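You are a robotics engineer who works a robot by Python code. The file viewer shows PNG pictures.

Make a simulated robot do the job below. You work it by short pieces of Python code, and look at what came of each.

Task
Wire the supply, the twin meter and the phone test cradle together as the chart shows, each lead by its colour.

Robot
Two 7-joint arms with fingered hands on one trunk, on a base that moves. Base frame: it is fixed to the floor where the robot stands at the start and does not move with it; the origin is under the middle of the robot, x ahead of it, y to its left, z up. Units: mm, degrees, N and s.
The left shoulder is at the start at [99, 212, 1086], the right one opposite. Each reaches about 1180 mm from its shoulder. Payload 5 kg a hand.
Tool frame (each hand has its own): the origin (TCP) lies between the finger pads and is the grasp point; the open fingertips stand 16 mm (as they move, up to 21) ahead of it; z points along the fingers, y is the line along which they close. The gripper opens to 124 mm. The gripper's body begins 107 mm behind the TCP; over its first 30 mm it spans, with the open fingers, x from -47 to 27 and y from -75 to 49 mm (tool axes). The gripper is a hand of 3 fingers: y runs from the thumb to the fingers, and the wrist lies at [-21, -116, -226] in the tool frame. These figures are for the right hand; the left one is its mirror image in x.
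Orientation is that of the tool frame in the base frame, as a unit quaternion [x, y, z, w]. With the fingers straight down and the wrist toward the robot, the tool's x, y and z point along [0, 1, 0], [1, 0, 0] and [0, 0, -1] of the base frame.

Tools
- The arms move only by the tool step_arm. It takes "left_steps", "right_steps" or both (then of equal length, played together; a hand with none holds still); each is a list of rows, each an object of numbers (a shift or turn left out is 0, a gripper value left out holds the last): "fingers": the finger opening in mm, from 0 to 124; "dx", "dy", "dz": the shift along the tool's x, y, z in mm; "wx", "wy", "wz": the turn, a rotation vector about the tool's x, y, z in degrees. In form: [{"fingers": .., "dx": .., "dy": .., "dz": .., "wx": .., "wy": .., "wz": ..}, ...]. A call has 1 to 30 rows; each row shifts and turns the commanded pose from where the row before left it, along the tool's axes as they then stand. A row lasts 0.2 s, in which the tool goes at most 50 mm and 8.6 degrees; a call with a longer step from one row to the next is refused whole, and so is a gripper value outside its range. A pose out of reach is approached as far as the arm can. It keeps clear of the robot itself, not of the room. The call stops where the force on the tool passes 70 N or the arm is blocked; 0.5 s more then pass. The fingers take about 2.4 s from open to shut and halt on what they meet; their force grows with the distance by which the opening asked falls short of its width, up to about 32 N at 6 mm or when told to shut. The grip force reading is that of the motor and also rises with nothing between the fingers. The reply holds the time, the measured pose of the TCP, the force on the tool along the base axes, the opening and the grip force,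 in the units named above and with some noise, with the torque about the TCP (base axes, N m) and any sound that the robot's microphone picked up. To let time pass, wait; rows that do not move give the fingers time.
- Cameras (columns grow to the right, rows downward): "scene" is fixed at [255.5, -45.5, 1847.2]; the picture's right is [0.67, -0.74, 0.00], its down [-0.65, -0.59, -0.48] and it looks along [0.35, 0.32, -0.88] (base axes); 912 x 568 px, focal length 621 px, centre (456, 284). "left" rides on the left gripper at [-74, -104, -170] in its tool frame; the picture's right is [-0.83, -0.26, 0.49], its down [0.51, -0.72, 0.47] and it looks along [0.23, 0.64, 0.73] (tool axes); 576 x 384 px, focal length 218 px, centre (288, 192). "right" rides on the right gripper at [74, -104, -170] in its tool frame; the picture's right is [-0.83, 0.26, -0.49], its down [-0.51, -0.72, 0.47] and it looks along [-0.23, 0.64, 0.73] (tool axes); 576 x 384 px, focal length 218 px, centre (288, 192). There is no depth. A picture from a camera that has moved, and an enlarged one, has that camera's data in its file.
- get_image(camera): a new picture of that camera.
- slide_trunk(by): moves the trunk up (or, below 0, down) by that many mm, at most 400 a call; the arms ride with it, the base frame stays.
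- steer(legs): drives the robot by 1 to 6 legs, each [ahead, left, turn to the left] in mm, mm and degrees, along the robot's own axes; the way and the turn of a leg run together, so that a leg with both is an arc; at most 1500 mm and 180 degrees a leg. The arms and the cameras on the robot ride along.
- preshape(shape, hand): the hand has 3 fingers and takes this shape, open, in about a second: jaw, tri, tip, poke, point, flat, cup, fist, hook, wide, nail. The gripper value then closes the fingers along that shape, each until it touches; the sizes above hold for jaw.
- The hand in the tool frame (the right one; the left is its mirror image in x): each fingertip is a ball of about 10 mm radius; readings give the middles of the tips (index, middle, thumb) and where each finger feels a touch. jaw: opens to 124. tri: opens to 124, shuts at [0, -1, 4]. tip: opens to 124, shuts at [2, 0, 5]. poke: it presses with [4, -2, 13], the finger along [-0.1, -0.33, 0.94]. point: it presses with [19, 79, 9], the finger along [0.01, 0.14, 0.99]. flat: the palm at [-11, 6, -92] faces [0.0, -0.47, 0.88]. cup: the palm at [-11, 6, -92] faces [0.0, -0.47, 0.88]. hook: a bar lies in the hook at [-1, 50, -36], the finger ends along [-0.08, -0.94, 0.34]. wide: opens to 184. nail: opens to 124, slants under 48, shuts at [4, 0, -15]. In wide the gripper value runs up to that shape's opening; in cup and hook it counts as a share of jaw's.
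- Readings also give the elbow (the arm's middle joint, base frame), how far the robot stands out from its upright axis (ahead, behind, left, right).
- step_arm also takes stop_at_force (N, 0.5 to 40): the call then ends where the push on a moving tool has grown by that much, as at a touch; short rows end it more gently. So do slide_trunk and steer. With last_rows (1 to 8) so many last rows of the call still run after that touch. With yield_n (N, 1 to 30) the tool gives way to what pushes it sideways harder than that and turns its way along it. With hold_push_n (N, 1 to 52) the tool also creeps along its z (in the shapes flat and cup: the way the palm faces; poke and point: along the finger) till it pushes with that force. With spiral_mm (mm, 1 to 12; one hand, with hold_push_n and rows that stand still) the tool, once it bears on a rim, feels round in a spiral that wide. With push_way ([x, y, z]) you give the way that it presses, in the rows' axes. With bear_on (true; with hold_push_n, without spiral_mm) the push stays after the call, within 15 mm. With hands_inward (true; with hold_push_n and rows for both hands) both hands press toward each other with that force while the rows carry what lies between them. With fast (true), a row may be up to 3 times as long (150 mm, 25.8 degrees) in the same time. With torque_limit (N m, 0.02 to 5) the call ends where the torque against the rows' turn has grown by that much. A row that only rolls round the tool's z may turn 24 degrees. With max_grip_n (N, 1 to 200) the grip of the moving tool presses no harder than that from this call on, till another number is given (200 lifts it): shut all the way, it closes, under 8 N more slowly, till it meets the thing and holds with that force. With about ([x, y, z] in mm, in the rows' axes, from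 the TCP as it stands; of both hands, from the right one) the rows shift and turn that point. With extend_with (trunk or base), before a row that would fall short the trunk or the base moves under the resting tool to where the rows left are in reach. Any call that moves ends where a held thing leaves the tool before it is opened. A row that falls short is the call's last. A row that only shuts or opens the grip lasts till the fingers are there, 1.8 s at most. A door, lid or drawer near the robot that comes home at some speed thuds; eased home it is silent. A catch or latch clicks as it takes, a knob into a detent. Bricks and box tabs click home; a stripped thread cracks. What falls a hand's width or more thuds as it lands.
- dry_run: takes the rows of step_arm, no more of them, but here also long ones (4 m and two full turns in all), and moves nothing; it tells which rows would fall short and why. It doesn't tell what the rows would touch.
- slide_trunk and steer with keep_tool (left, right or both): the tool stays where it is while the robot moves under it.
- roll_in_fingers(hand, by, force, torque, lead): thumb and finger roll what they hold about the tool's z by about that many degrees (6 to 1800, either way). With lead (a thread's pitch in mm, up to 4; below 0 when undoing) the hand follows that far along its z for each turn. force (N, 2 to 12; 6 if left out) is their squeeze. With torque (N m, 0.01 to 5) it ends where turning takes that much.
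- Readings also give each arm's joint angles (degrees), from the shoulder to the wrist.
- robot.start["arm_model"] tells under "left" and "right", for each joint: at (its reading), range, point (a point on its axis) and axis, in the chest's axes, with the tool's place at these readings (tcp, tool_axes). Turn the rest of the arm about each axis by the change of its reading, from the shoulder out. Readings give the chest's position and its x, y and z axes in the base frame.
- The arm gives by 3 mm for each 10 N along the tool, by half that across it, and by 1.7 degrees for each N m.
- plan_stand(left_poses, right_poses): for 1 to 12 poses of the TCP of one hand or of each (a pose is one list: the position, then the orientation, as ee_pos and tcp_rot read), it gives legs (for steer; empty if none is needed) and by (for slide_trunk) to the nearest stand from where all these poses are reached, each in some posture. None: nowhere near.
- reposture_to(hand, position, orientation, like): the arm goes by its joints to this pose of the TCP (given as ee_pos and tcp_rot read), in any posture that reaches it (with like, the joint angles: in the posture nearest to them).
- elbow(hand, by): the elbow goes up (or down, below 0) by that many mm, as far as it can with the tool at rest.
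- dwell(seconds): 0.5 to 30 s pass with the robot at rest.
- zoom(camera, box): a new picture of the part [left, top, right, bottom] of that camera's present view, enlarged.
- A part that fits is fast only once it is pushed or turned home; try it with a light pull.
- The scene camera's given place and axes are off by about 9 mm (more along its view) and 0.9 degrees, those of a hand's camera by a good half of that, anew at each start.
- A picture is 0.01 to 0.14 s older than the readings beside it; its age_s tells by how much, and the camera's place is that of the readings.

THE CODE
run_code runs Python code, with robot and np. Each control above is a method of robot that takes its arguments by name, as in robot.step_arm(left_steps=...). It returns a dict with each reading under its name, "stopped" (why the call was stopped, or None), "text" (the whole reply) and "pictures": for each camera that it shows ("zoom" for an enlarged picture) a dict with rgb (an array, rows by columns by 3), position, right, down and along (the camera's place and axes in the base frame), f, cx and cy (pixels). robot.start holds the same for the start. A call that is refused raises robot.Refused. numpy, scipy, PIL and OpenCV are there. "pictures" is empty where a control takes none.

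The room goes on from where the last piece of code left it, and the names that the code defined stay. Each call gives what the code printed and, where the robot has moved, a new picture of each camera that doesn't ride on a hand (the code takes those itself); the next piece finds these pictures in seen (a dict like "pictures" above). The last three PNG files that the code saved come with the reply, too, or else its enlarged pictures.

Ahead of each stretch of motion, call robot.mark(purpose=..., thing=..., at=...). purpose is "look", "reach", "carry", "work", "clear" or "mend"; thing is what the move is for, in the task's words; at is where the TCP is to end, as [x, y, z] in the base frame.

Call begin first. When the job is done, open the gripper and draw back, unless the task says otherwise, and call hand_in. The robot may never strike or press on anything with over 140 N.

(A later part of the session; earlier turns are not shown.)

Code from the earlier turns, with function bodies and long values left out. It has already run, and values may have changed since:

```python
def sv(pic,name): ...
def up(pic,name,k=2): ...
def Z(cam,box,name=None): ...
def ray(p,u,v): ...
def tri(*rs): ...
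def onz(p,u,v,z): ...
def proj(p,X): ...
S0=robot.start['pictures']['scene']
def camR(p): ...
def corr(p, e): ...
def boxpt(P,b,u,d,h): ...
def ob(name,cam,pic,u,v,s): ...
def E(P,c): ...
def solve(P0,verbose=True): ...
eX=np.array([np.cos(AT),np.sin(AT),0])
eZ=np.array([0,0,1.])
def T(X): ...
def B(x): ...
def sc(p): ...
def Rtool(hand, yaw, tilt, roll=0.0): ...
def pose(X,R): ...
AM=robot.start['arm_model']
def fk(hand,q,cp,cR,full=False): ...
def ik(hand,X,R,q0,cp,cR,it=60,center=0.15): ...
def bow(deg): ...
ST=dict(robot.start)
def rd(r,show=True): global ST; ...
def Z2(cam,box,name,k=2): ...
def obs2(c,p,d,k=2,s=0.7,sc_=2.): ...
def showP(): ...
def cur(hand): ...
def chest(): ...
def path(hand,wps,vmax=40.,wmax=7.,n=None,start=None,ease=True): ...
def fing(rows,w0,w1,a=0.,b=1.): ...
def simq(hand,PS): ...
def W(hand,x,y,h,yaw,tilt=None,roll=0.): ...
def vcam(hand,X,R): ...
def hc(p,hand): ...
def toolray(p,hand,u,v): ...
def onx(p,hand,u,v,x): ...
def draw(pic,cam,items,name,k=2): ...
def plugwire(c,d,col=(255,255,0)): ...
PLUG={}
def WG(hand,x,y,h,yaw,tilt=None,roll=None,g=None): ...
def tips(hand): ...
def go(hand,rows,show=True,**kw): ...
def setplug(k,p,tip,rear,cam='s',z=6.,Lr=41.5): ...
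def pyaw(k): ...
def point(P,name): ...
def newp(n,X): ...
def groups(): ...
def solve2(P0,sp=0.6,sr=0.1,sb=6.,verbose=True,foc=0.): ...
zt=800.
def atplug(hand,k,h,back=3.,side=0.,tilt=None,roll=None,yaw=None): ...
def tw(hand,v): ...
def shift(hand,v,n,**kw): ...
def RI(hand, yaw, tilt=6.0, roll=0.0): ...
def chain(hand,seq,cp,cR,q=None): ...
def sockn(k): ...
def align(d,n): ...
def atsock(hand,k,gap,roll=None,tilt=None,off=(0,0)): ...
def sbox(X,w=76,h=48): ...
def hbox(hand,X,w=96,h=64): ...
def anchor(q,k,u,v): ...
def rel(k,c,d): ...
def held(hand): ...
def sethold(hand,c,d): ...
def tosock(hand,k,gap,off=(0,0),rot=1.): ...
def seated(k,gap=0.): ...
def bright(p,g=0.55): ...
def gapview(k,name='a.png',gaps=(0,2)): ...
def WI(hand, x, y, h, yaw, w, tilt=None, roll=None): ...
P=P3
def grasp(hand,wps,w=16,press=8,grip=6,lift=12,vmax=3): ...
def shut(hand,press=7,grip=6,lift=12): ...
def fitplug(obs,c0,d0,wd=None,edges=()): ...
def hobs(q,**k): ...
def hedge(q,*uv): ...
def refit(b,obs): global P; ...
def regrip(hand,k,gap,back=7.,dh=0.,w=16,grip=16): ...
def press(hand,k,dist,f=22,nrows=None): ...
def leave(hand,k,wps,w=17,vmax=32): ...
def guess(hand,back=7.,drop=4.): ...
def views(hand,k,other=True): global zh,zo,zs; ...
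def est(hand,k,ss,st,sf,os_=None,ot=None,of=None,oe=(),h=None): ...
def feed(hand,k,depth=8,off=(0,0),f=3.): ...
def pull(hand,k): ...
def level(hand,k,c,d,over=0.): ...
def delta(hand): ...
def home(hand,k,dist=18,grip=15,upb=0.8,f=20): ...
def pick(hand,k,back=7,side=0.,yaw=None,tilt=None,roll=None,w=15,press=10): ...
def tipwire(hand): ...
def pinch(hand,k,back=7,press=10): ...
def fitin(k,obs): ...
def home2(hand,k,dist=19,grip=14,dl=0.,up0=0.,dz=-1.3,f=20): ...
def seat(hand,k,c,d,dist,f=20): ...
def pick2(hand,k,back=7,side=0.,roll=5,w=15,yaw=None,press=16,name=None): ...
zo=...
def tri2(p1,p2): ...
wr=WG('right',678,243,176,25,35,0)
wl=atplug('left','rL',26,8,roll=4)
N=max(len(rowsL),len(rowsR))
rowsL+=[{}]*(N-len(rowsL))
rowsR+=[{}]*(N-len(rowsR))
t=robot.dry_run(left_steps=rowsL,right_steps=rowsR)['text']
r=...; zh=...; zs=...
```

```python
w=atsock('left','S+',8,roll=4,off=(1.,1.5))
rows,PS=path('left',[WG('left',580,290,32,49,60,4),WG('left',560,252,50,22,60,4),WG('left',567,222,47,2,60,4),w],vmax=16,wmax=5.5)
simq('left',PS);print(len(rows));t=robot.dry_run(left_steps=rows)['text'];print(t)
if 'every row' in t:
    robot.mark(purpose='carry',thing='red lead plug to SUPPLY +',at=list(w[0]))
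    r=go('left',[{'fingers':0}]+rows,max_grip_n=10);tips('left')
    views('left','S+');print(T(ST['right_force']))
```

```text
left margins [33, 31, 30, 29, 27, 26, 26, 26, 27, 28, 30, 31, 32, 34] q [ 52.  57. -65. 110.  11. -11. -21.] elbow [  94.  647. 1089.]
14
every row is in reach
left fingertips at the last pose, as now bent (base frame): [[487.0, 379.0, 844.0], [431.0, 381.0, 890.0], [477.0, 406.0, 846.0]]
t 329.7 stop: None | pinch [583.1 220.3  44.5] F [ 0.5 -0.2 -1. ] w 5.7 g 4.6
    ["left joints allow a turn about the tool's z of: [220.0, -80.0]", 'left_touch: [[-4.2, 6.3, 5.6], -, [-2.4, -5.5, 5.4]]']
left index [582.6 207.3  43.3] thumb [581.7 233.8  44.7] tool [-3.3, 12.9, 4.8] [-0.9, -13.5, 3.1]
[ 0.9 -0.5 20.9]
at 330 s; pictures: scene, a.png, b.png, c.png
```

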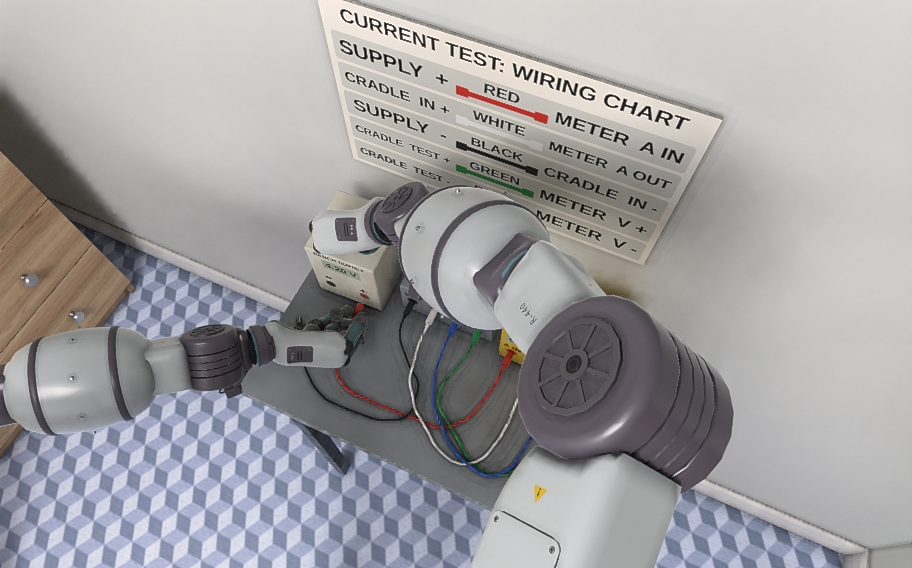

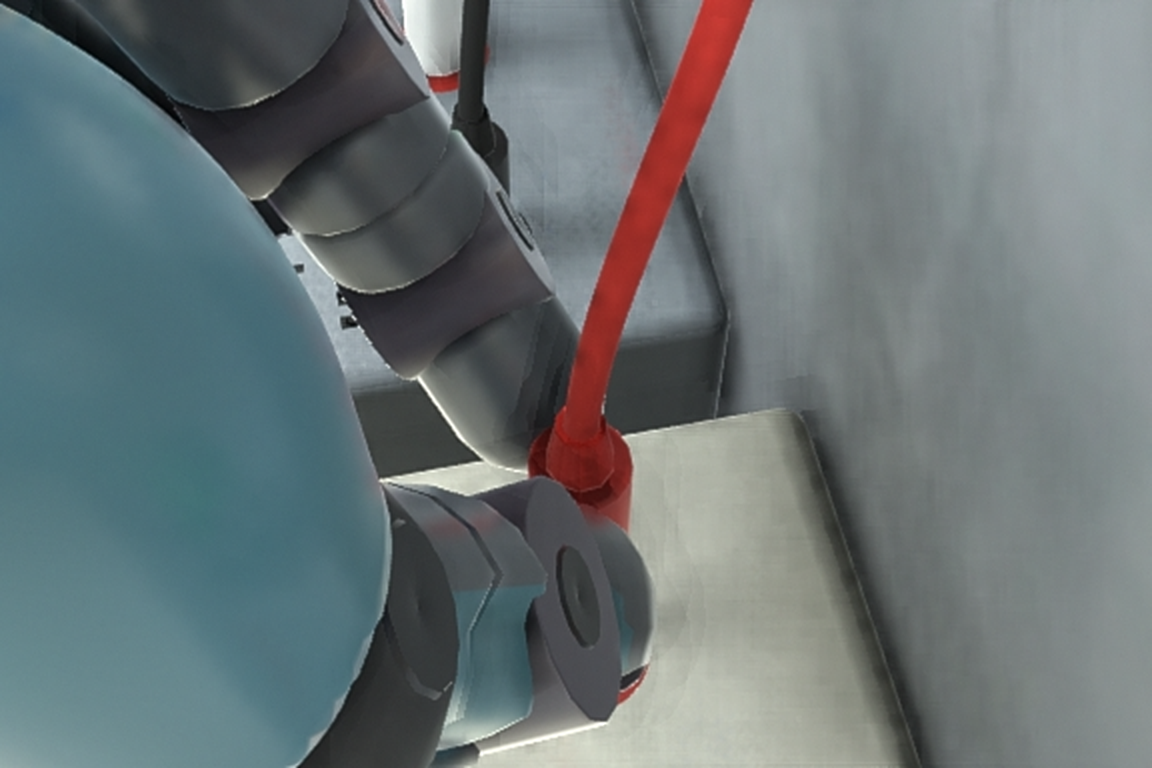

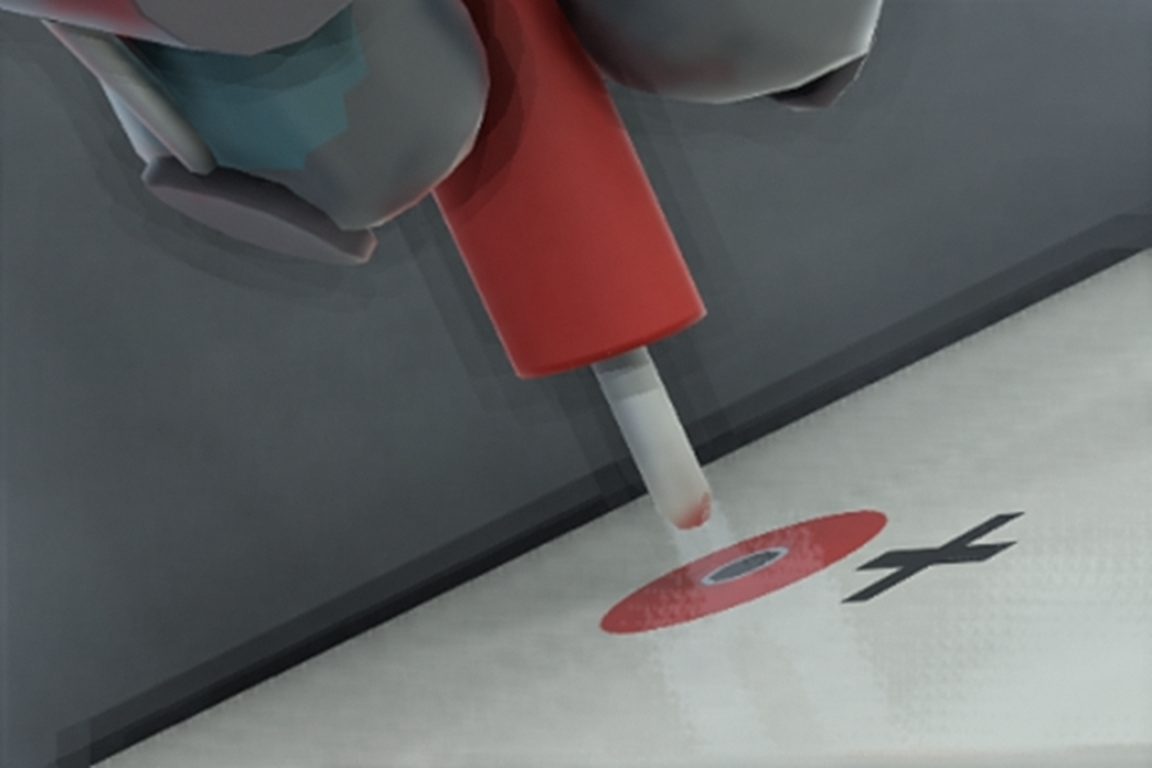

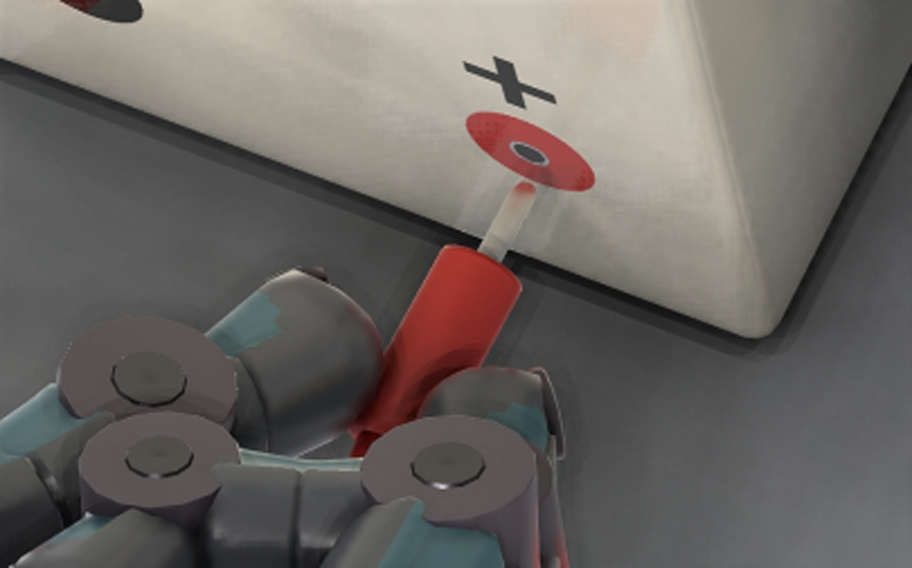

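```python
c,d=est('left','S+',(529,153),(528,184),(482,270),(744,566),(694,525),(613,345),h=dict(end=(583,428),rear=(580,465)))
```

```text
anchor px [-3.1  1.1] mm [-0.4  0.1]
anchor px [-2.2 -7.6] mm [-0.4 -1.2]
plug centre [593.  218.3  39.5] tip [620.5 217.9  39.7] yaw -0.9 pitch 0.4 res [ 0.2  0.3 -0.4 -0.7 -0.3 -0.   0.6  0.   0.1 -0.7  0.3 -0.8]
tip gap 4.2 left -1.9 up -0.3 | yaw -1.9 pitch 0.4
at 330 s; pictures: none, as the robot has not moved
```

```python
r=feed('left','S+',depth=11.5,f=7)
views('left','S+');print(T(ST['right_force']))
```

```text
t 331.8 stop: None | pinch [595.1 220.   45.4] F [-4.6  0.3  0.2] w 7.6 g 9.8
    ["left joints allow a turn about the tool's z of: [230.0, -110.0]", 'left_touch: [[-4.1, 6.5, 5.9], -, [-2.7, -5.1, 5.0]]']
left index [595.  207.   44.3] thumb [593.9 232.3  46.8] tool [-3.3, 12.9, 4.8] [0.4, -12.2, 2.9]
tip gap -7.9 left -1.3 up 0.3 | yaw -0.2 pitch -0.0
[ 1.3 -1.4 20.4]
at 332 s; pictures: scene, a.png, b.png, c.png
```

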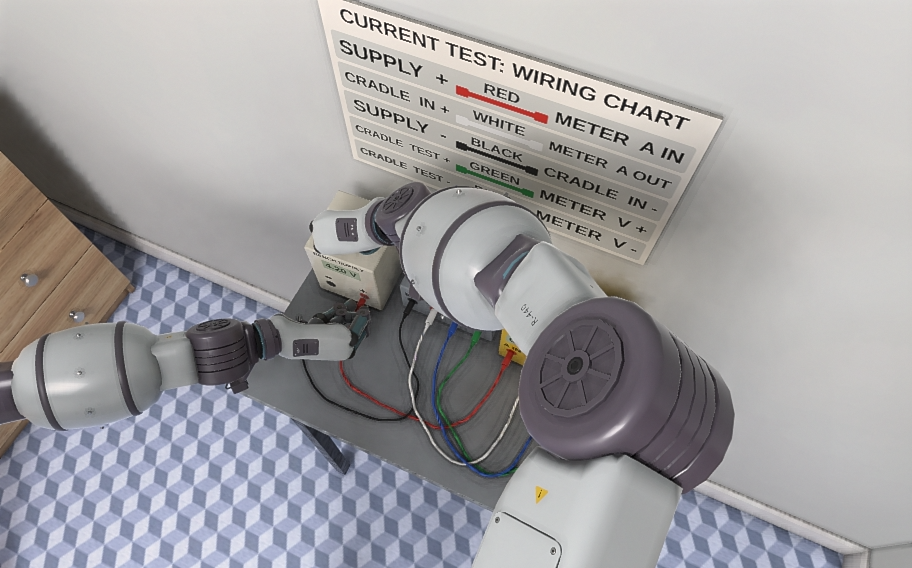

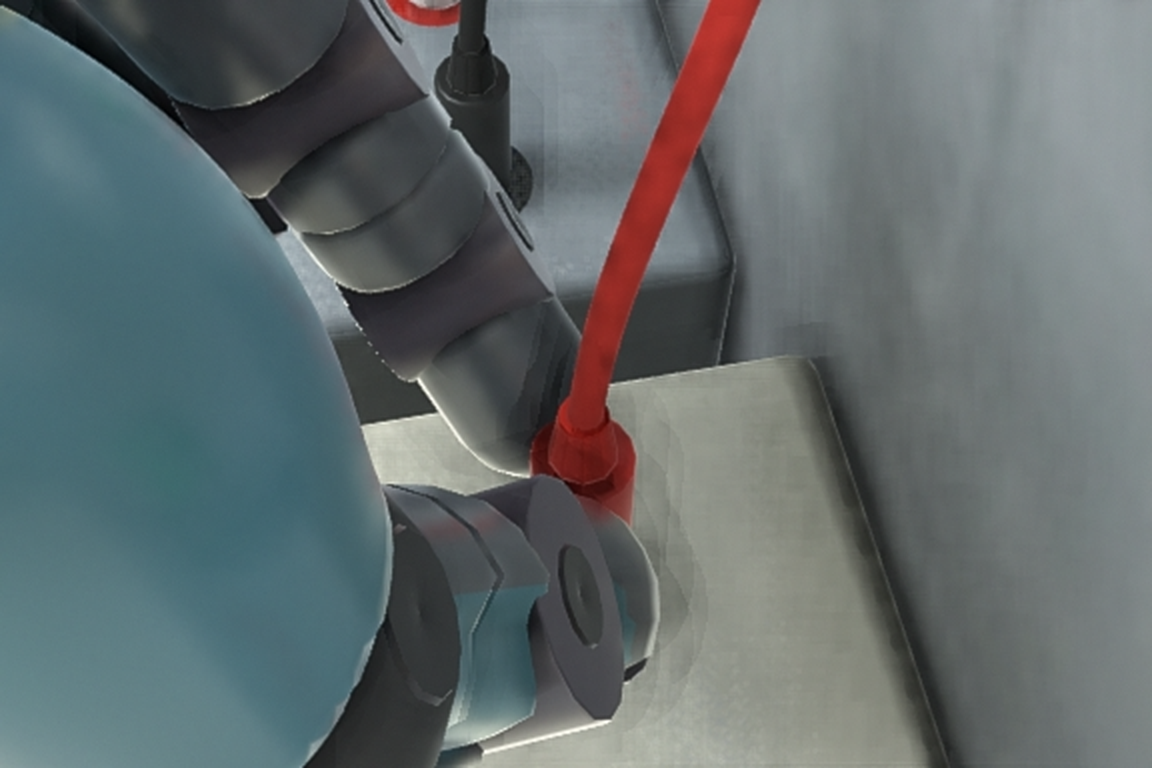

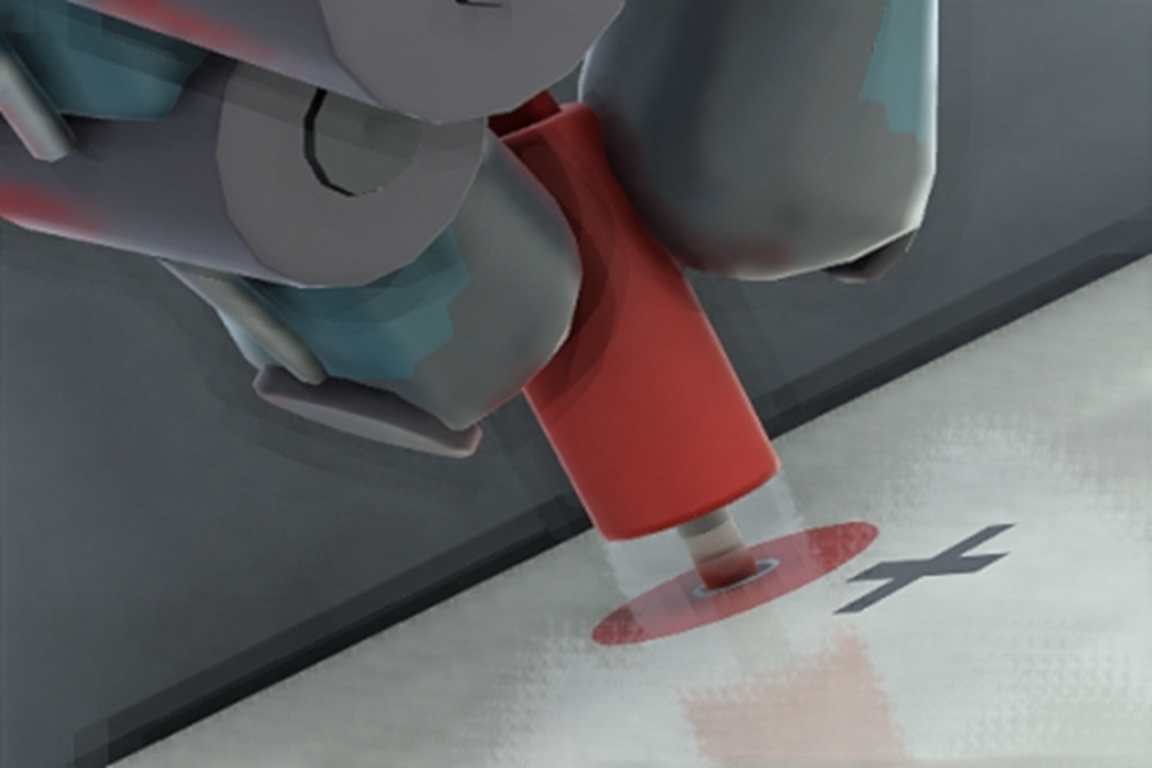

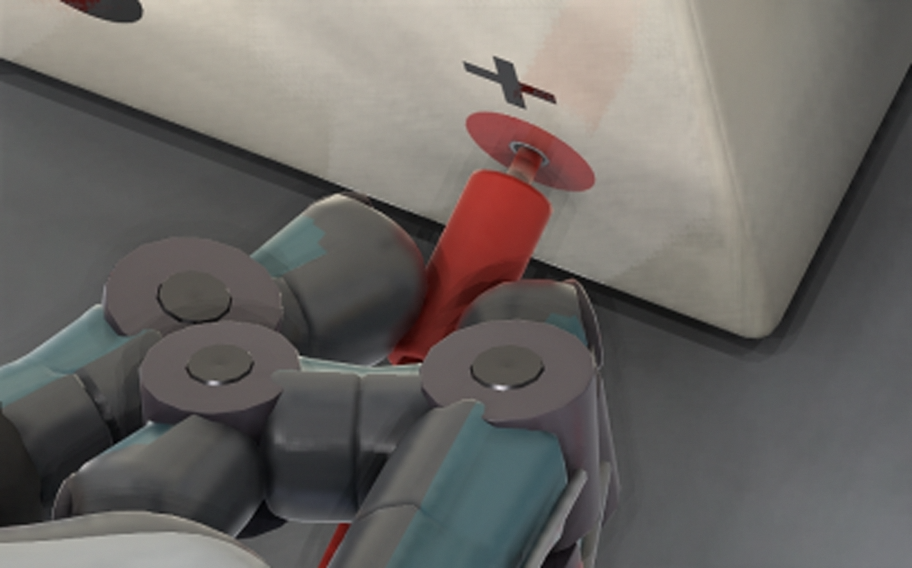

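```python
robot.mark(purpose='work',thing='red plug in SUPPLY +, grip at its middle for the push',at=list(B([597,220,zt+38.8])))
r=go('left',[{'fingers':16}]+shift('left',[-0.6,0.,-5.7],2,fingers=16)+[{'fingers':0}],max_grip_n=16);tips('left')
views('left','S+')
```

```text
t 335.7 stop: None | pinch [598.2 220.3  39. ] F [1.5 0.7 0.6] w 8.9 g 16.6
    ["left joints allow a turn about the tool's z of: [230.0, -110.0]", 'left_touch: [[-2.7, 5.2, 3.9], -, [-0.8, -7.4, 2.8]]']
left index [597.8 208.4  37. ] thumb [596.5 235.7  39.8] tool [-4.1, 11.7, 5.0] [-0.1, -15.4, 2.8]
at 336 s; pictures: scene, a.png, b.png, c.png
```

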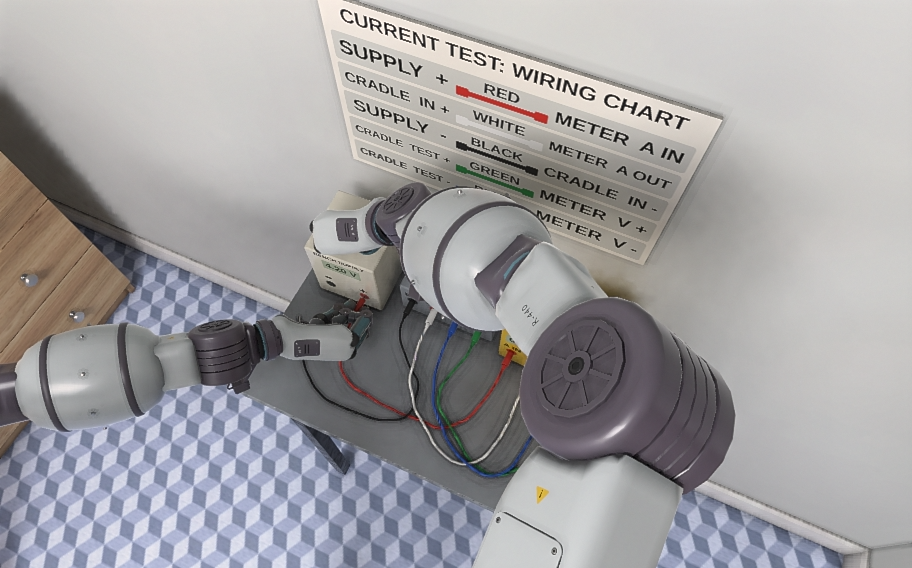

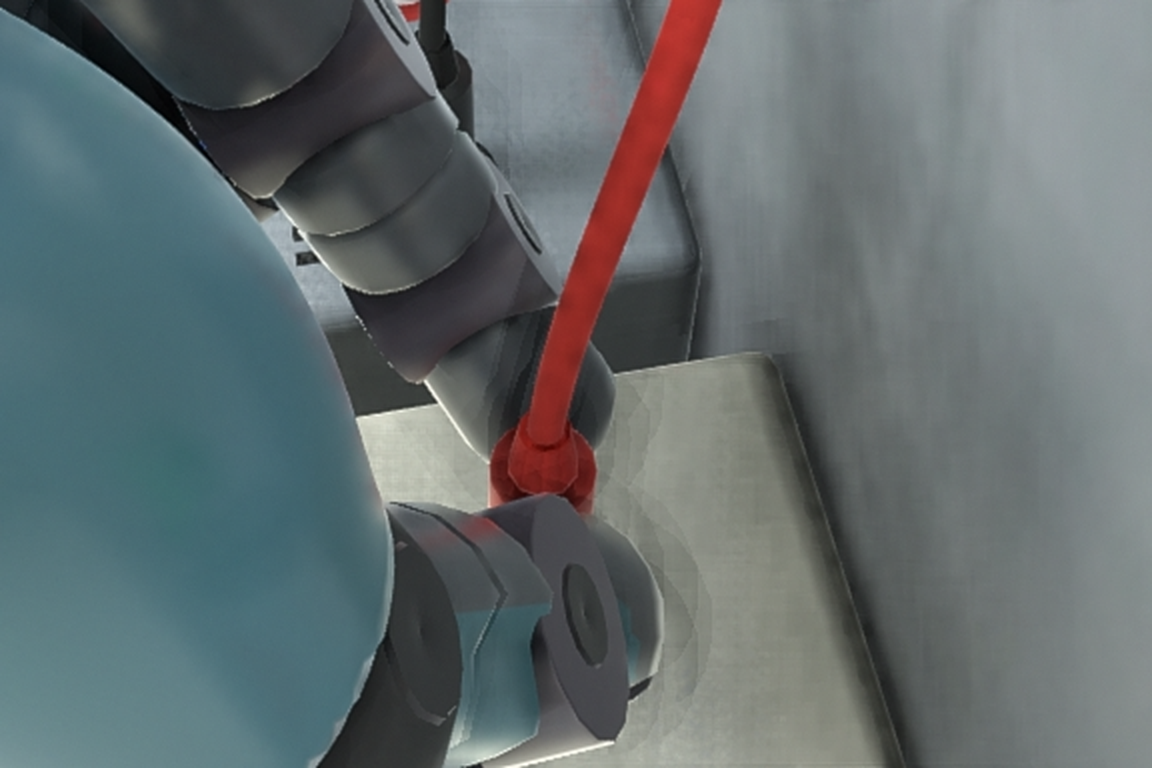

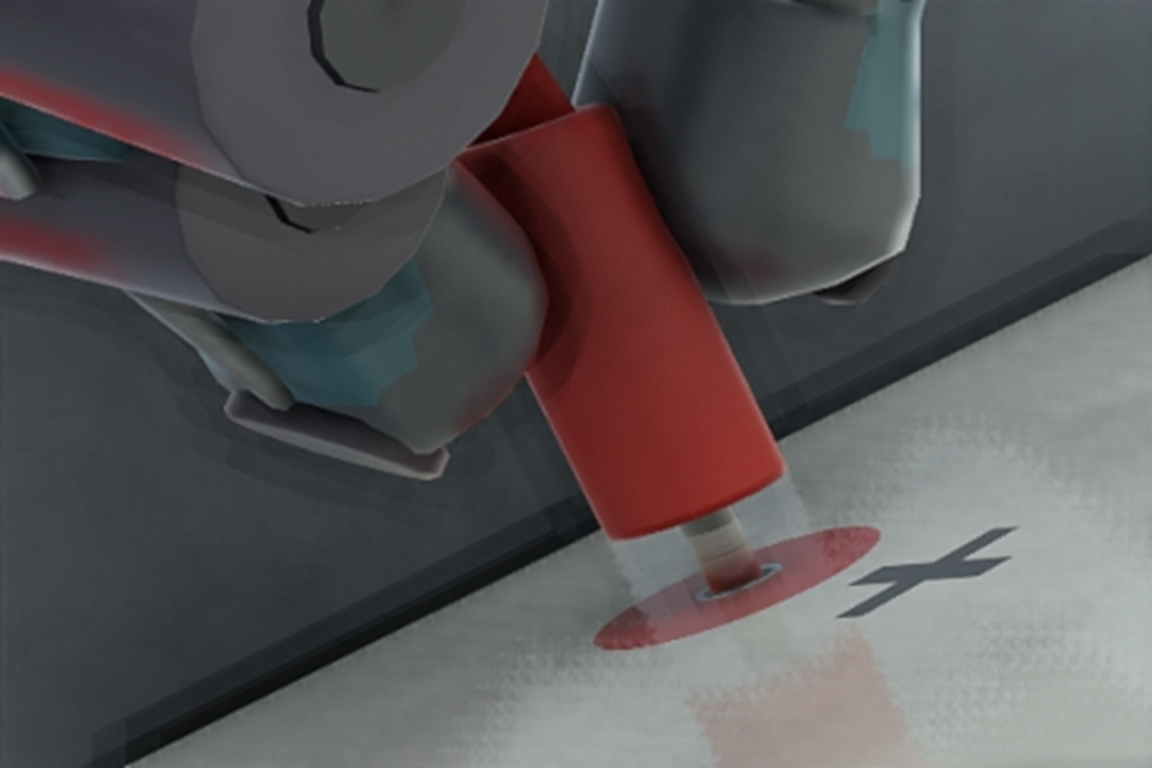

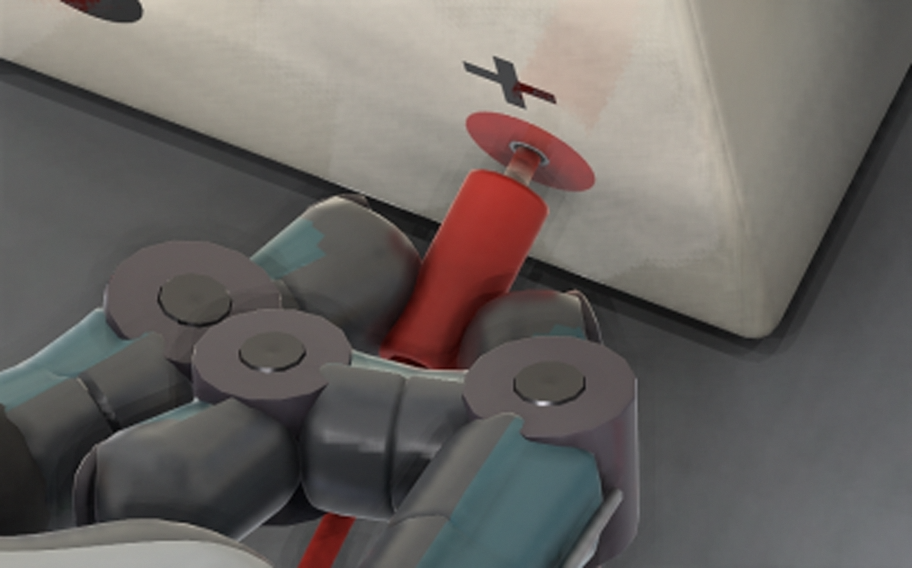

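```python
qo=anchor(hc(zo,'right'),'S+',738/2,582/2);qh=hc(zh,'left');qs=anchor(sc(zs),'S+',529,153)
c,d=fitin('S+',[(qo,'front',700/2,505/2,2),(qo,'rear',533/2,135/2,2),(qs,'front',509,194,3),(qh,'end',547/2,431/2,3),(qh,'rear',542/2,469/2,3)])
sethold('left',c,d)
if abs(d[2])<0.15:
    ok=seat('left','S+',c,d,15);print(ok)
    zo=Z2('right',hbox('right',point(P,'S+')-15*eX,78,52),'b.png');print(T(ST['right_force']))
```

```text
anchor px [5.5 0.2] mm [0.9 0. ]
anchor px [-3.1  1.1] mm [-0.4  0.1]
gap 5.8 res [ 0.9  0.4 -0.8 -1.4 -0.1 -1.6 -0.2  0.3  0.1 -0.1]
tip gap -7.7 left -0.2 up 0.2 | yaw -1.8 pitch 2.1
[604.8 220.2  39.2]
t 338.1 stop: None | pinch [605.1 219.2  40.7] F [-12.2   2.    0.6] w 8.9 g 15.9
    ["left joints allow a turn about the tool's z of: [230.0, -100.0]", 'heard: snap', 'left_touch: [[-3.4, 5.4, 3.1], -, [-1.9, -7.2, 3.2]]']
left index [605.9 208.1  39. ] thumb [602.1 233.8  39.7] tool [-3.3, 11.0, 5.7] [-2.1, -14.8, 3.0]
t 339.6 stop: None | pinch [603.8 219.   39.2] F [ 2.3 -0.4 -0.6] w 8.4 g 15.5
    ["left joints allow a turn about the tool's z of: [230.0, -100.0]", 'left_mean force: [2.15, 1.48, -0.1]', 'left_touch: [[-3.7, 4.8, 4.3], -, [-1.3, -6.8, 3.5]]']
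True
[ 0.6 -3.4 18.6]
at 340 s; pictures: scene, c.png, b.png
```

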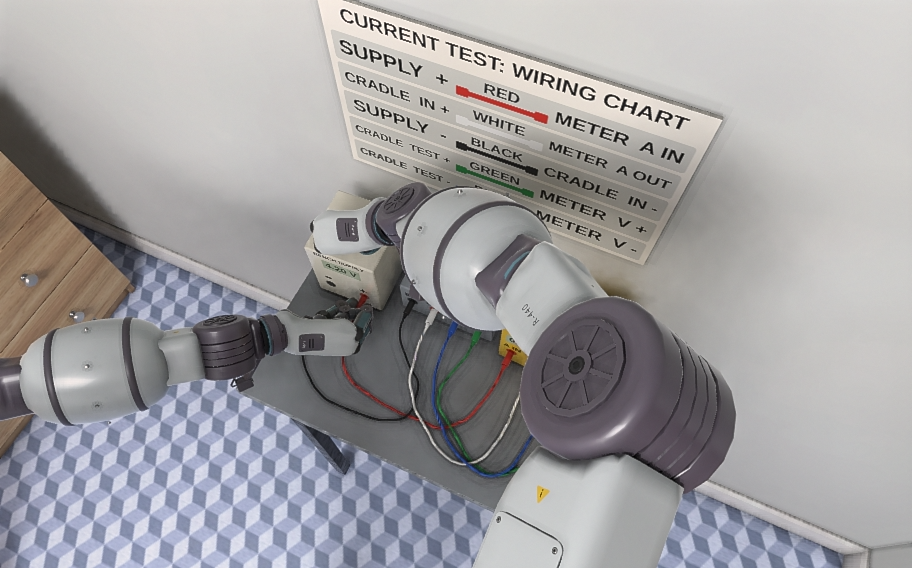

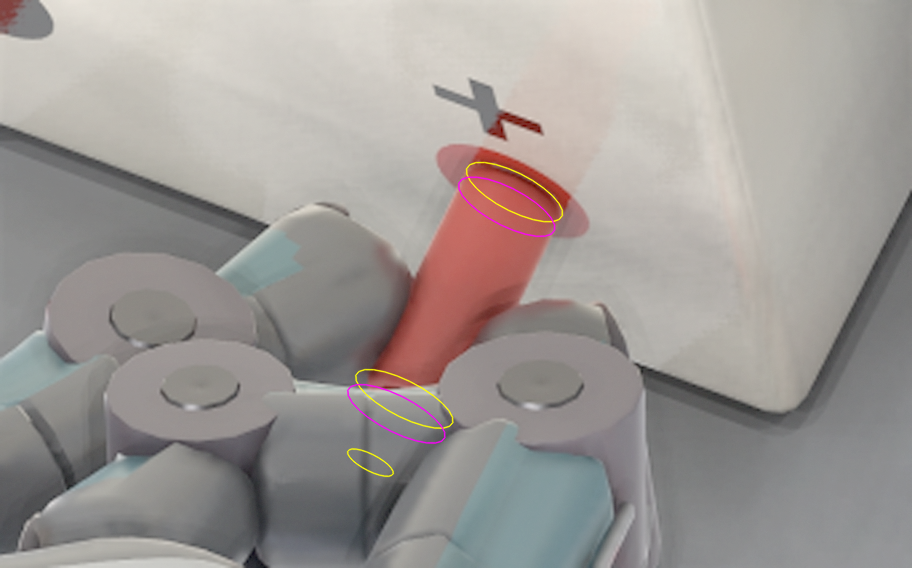

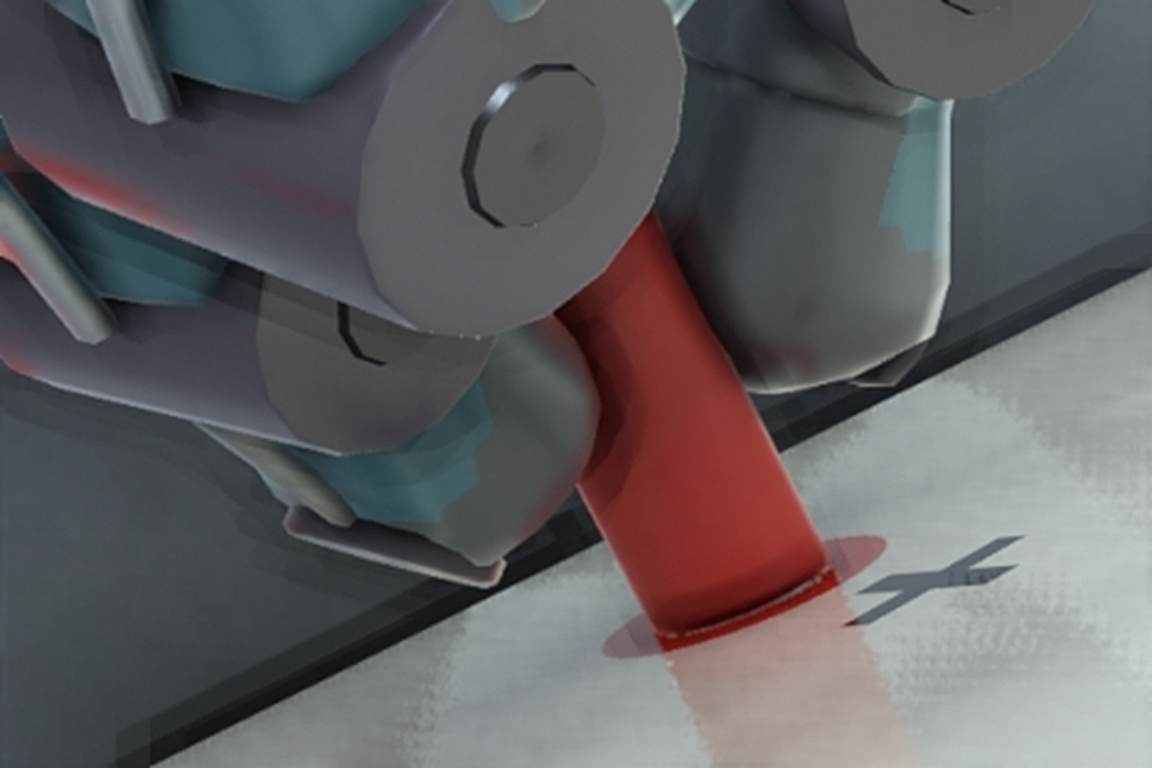

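```python
PLUG['kL']=(B([529,306,806]),B([np.cos(np.radians(34)),np.sin(np.radians(34)),0]))
w=atplug('left','kL',36,24,roll=4)
rows,PS=leave('left','S+',[WG('left',555,245,75,12),w],w=16,vmax=22)
t=robot.dry_run(left_steps=rows)['text'];print(len(rows),t)
if 'every row' in t:
    robot.mark(purpose='reach',thing='black lead free plug',at=list(w[0]))
    go('left',rows);tips('left')
    zs=Z('scene',sbox(PLUG['kL'][0],90,56),'c.png')
    zh=Z2('left',[231,180,351,275],'a.png')
```

```text
left margins [34, 32, 29, 26, 23, 22, 21, 21, 21] q [ 22.  49. -38. 123. -20. -44.  -1.] elbow [-28. 605. 989.]
9 every row is in reach
left fingertips at the last pose, as now bent (base frame): [[405.0, 428.0, 837.0], [356.0, 405.0, 881.0], [375.0, 450.0, 838.0]]
t 344.1 stop: None | pinch [510.  293.7  35.3] F [ 0.2 -0.1 -0.1] w 17.5 g 0.1
    ["left joints allow a turn about the tool's z of: [210.0, -90.0]"]
left index [520.  278.6  34.9] thumb [499.  309.9  35.8] tool [-2.6, 18.1, 5.1] [0.2, -19.5, 3.5]
at 344 s; pictures: scene, c.png, a.png
```

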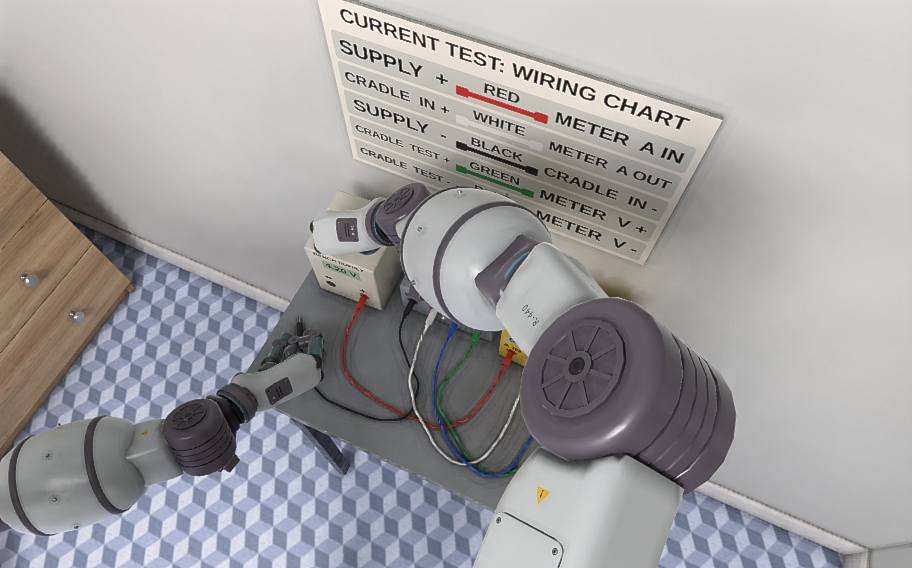

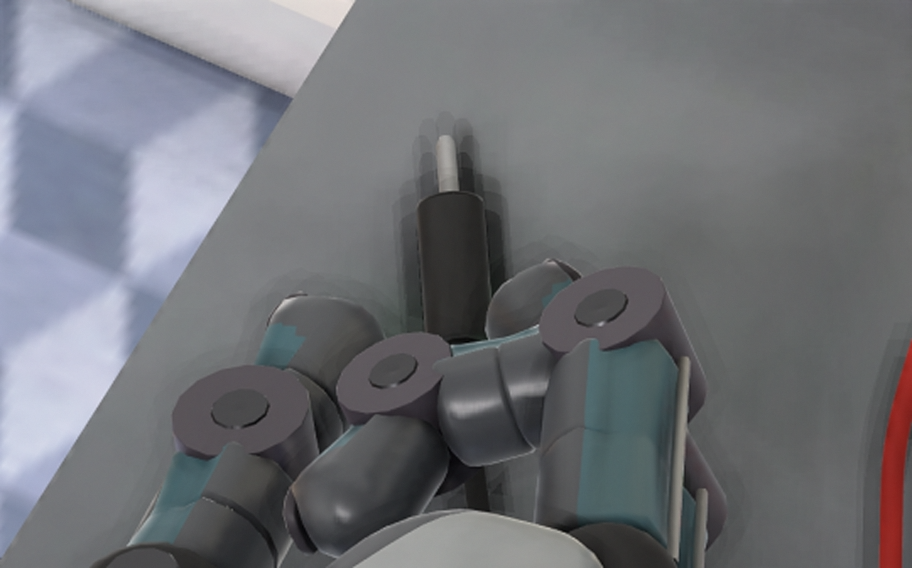

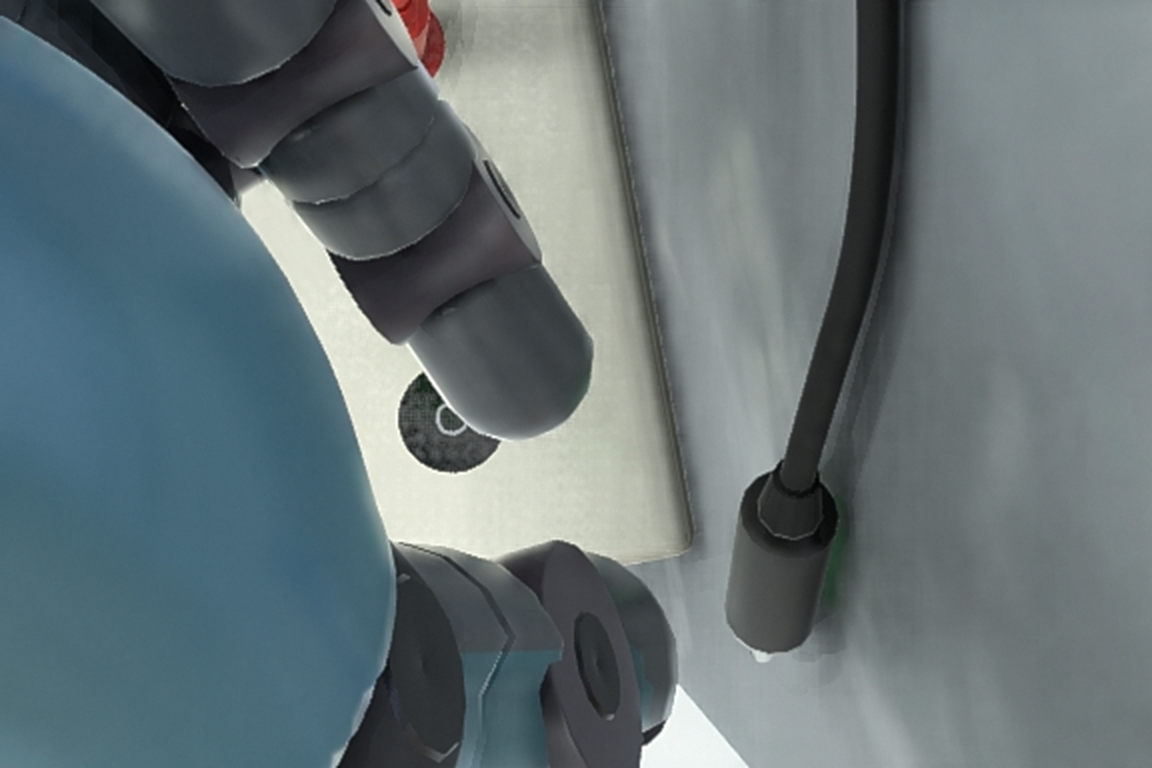

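```python
setplug('kL',zs,(445,136),(459,348))
ok=pick2('left','kL',back=7,roll=4,w=16,press=12,name='black lead free plug')
zs=Z('scene',sbox(PLUG['kL'][0],90,56))
draw(zs,'scene',tipwire('left')+(plugwire(*held('left')) if ok else []),'c.png',1)
zh=Z2('left',[231,180,351,275],'a.png');print(T(ST['right_force']))
```

```text
kL [529.9 308.4   6. ] yaw 33.2 len 42.3
t 347.2 stop: stopped in row 10 (left hand): the force on the tool changed by as much as was asked; the commanded pose now lies on the row's line, as far along as the tool got | pinch [523.6 304.6   9.2] F [-0.3 -0.4  3.6] w 14.9 g 0.0
    ["left joints allow a turn about the tool's z of: [210.0, -70.0]", "stopped in row 10 (left hand): the force on the tool changed by as much as was asked; the commanded pose now lies on the row's line, as far along as the tool got", 'left_touch: [-, -, [-3.3, -22.7, 16.8]]']
left index [534.  289.9   9.6] thumb [514.  320.8   9.8] tool [-1.7, 18.0, 5.4] [0.8, -18.7, 4.3]
t 348.9 stop: None | pinch [525.7 303.2   9.8] F [ 0.2 -1.4 10.2] w 7.2 g 6.1
    ["left joints allow a turn about the tool's z of: [210.0, -70.0]", 'left_mean force: [-0.41, -1.19, 9.83]', 'left_touch: [[-4.9, 15.3, 14.3], -, [-1.9, -3.9, 4.8]]']
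left index [534.5 291.2   9.6] thumb [518.5 312.9  11.1] tool [-2.0, 14.8, 5.8] [0.5, -11.9, 2.7]
t 349.9 stop: None | pinch [523.8 302.7  17.2] F [ 0.7 -0.3  0.4] w 3.1 g 3.4
    ["left joints allow a turn about the tool's z of: [210.0, -70.0]", 'left_touch: [[-4.0, 5.8, 7.6], -, [-2.2, -5.4, 5.1]]']
left index [531.2 290.8  16. ] thumb [516.4 314.7  18.2] tool [-3.3, 13.8, 5.4] [0.7, -14.1, 3.8]
held True
[-0.4 -1.5 19.4]
at 350 s; pictures: scene, c.png, a.png
```

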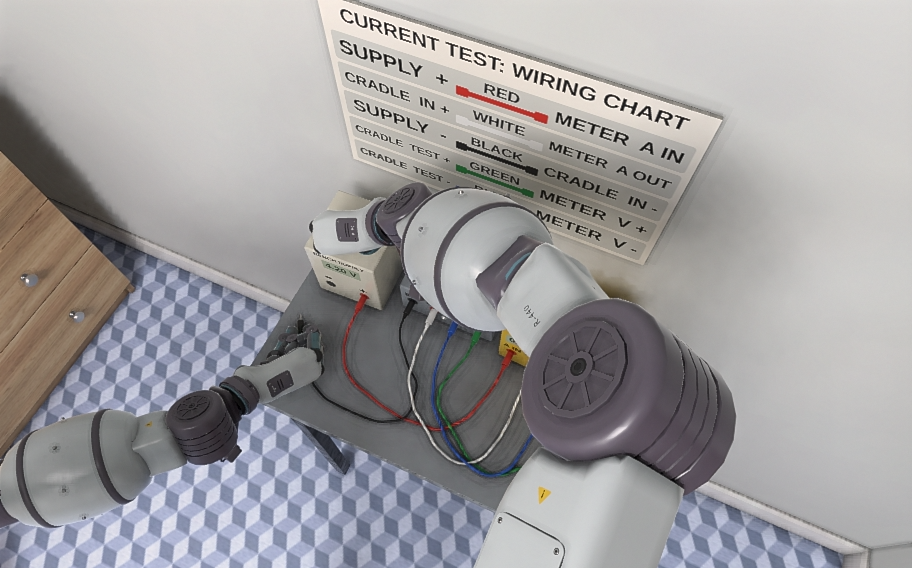

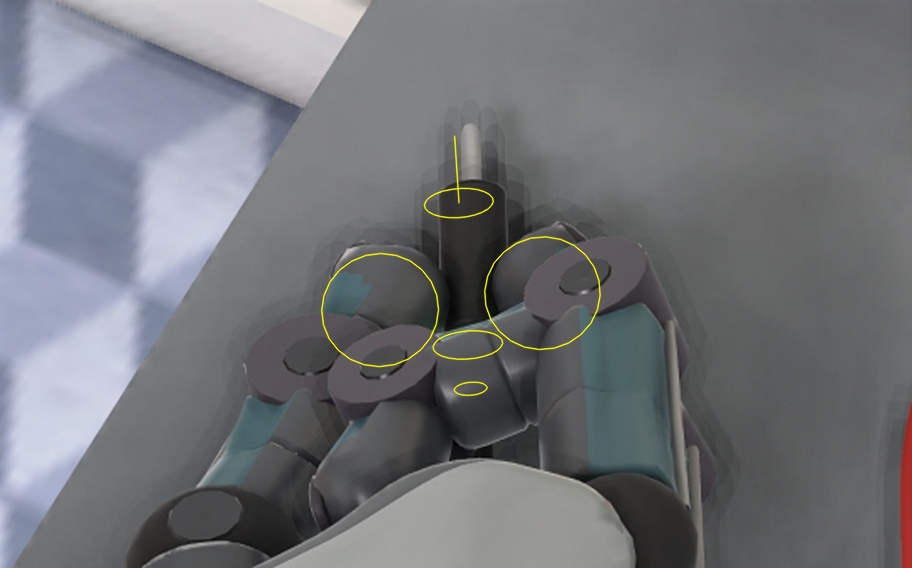

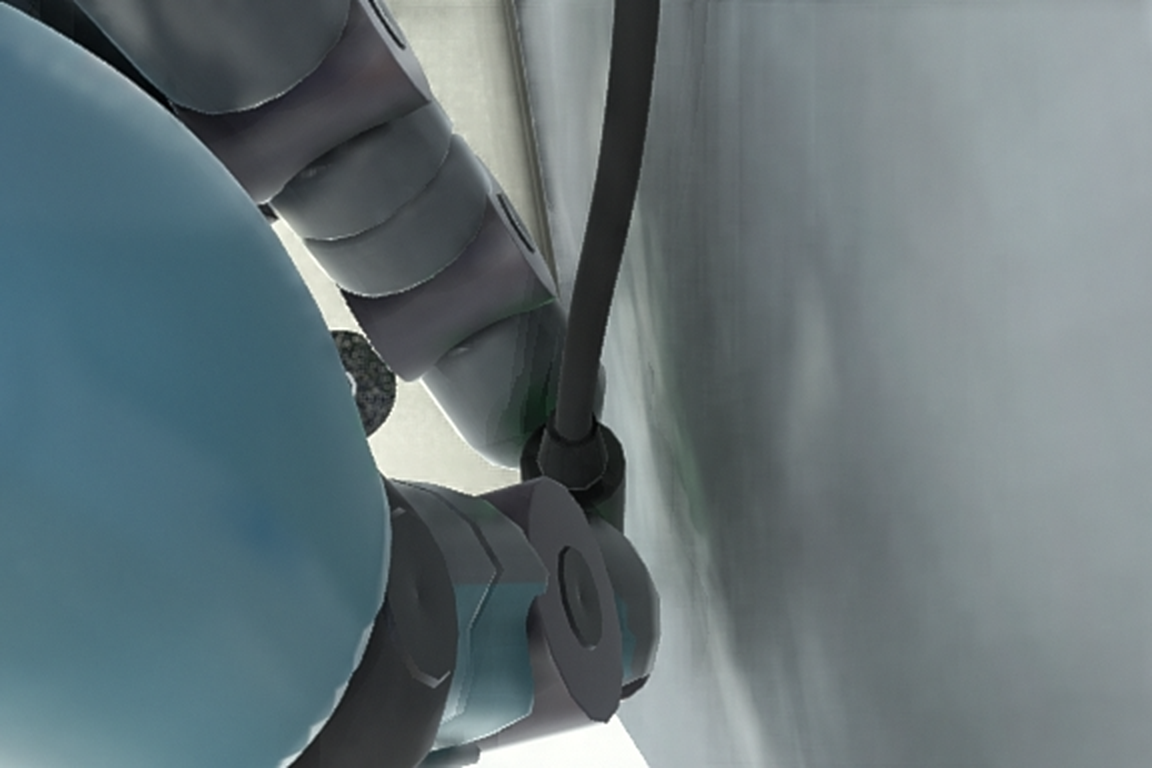

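```python
q=sc(S0);print('dresser foot',[T(onz(q,u,v,30)).round() for u,v in [(130,290),(5,450)]])
w=atsock('left','S-',9,roll=4,off=(2.,1.5))
rows,PS=path('left',[WG('left',532,299,34,25,60,4),WG('left',562,291,46,4,60,4),w],vmax=13,wmax=5)
simq('left',PS);print(len(rows));t=robot.dry_run(left_steps=rows)['text'];print(t)
if 'every row' in t and T(onz(q,130,290,30))[1]>900:
    robot.mark(purpose='carry',thing='black lead plug to SUPPLY -',at=list(w[0]))
    r=go('left',[{'fingers':0}]+rows,max_grip_n=10);tips('left')
    views('left','S-');print(T(ST['right_force']))
```

```text
dresser foot [array([ 663., 1217.,   30.]), array([  92., 1227.,   30.])]
left margins [25, 25, 25, 26, 27, 29, 31, 33, 34, 36] q [ 54.  64. -68. 108.   5.  -4. -12.] elbow [  74.  676. 1131.]
10
every row is in reach
left fingertips at the last pose, as now bent (base frame): [[463.0, 447.0, 842.0], [405.0, 448.0, 891.0], [454.0, 473.0, 845.0]]
t 352.6 stop: None | pinch [580.1 291.5  43.4] F [-0.2  0.2 -0.3] w 5.5 g 4.7
    ["left joints allow a turn about the tool's z of: [220.0, -120.0]", 'left_touch: [[-4.2, 5.7, 5.9], -, [-2.3, -4.5, 4.9]]']
left index [580.1 278.8  43.1] thumb [578.5 304.6  44.7] tool [-2.4, 12.6, 4.9] [0.1, -13.0, 2.3]
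[-0.7 -2.  21.3]
at 353 s; pictures: scene, a.png, b.png, c.png
```

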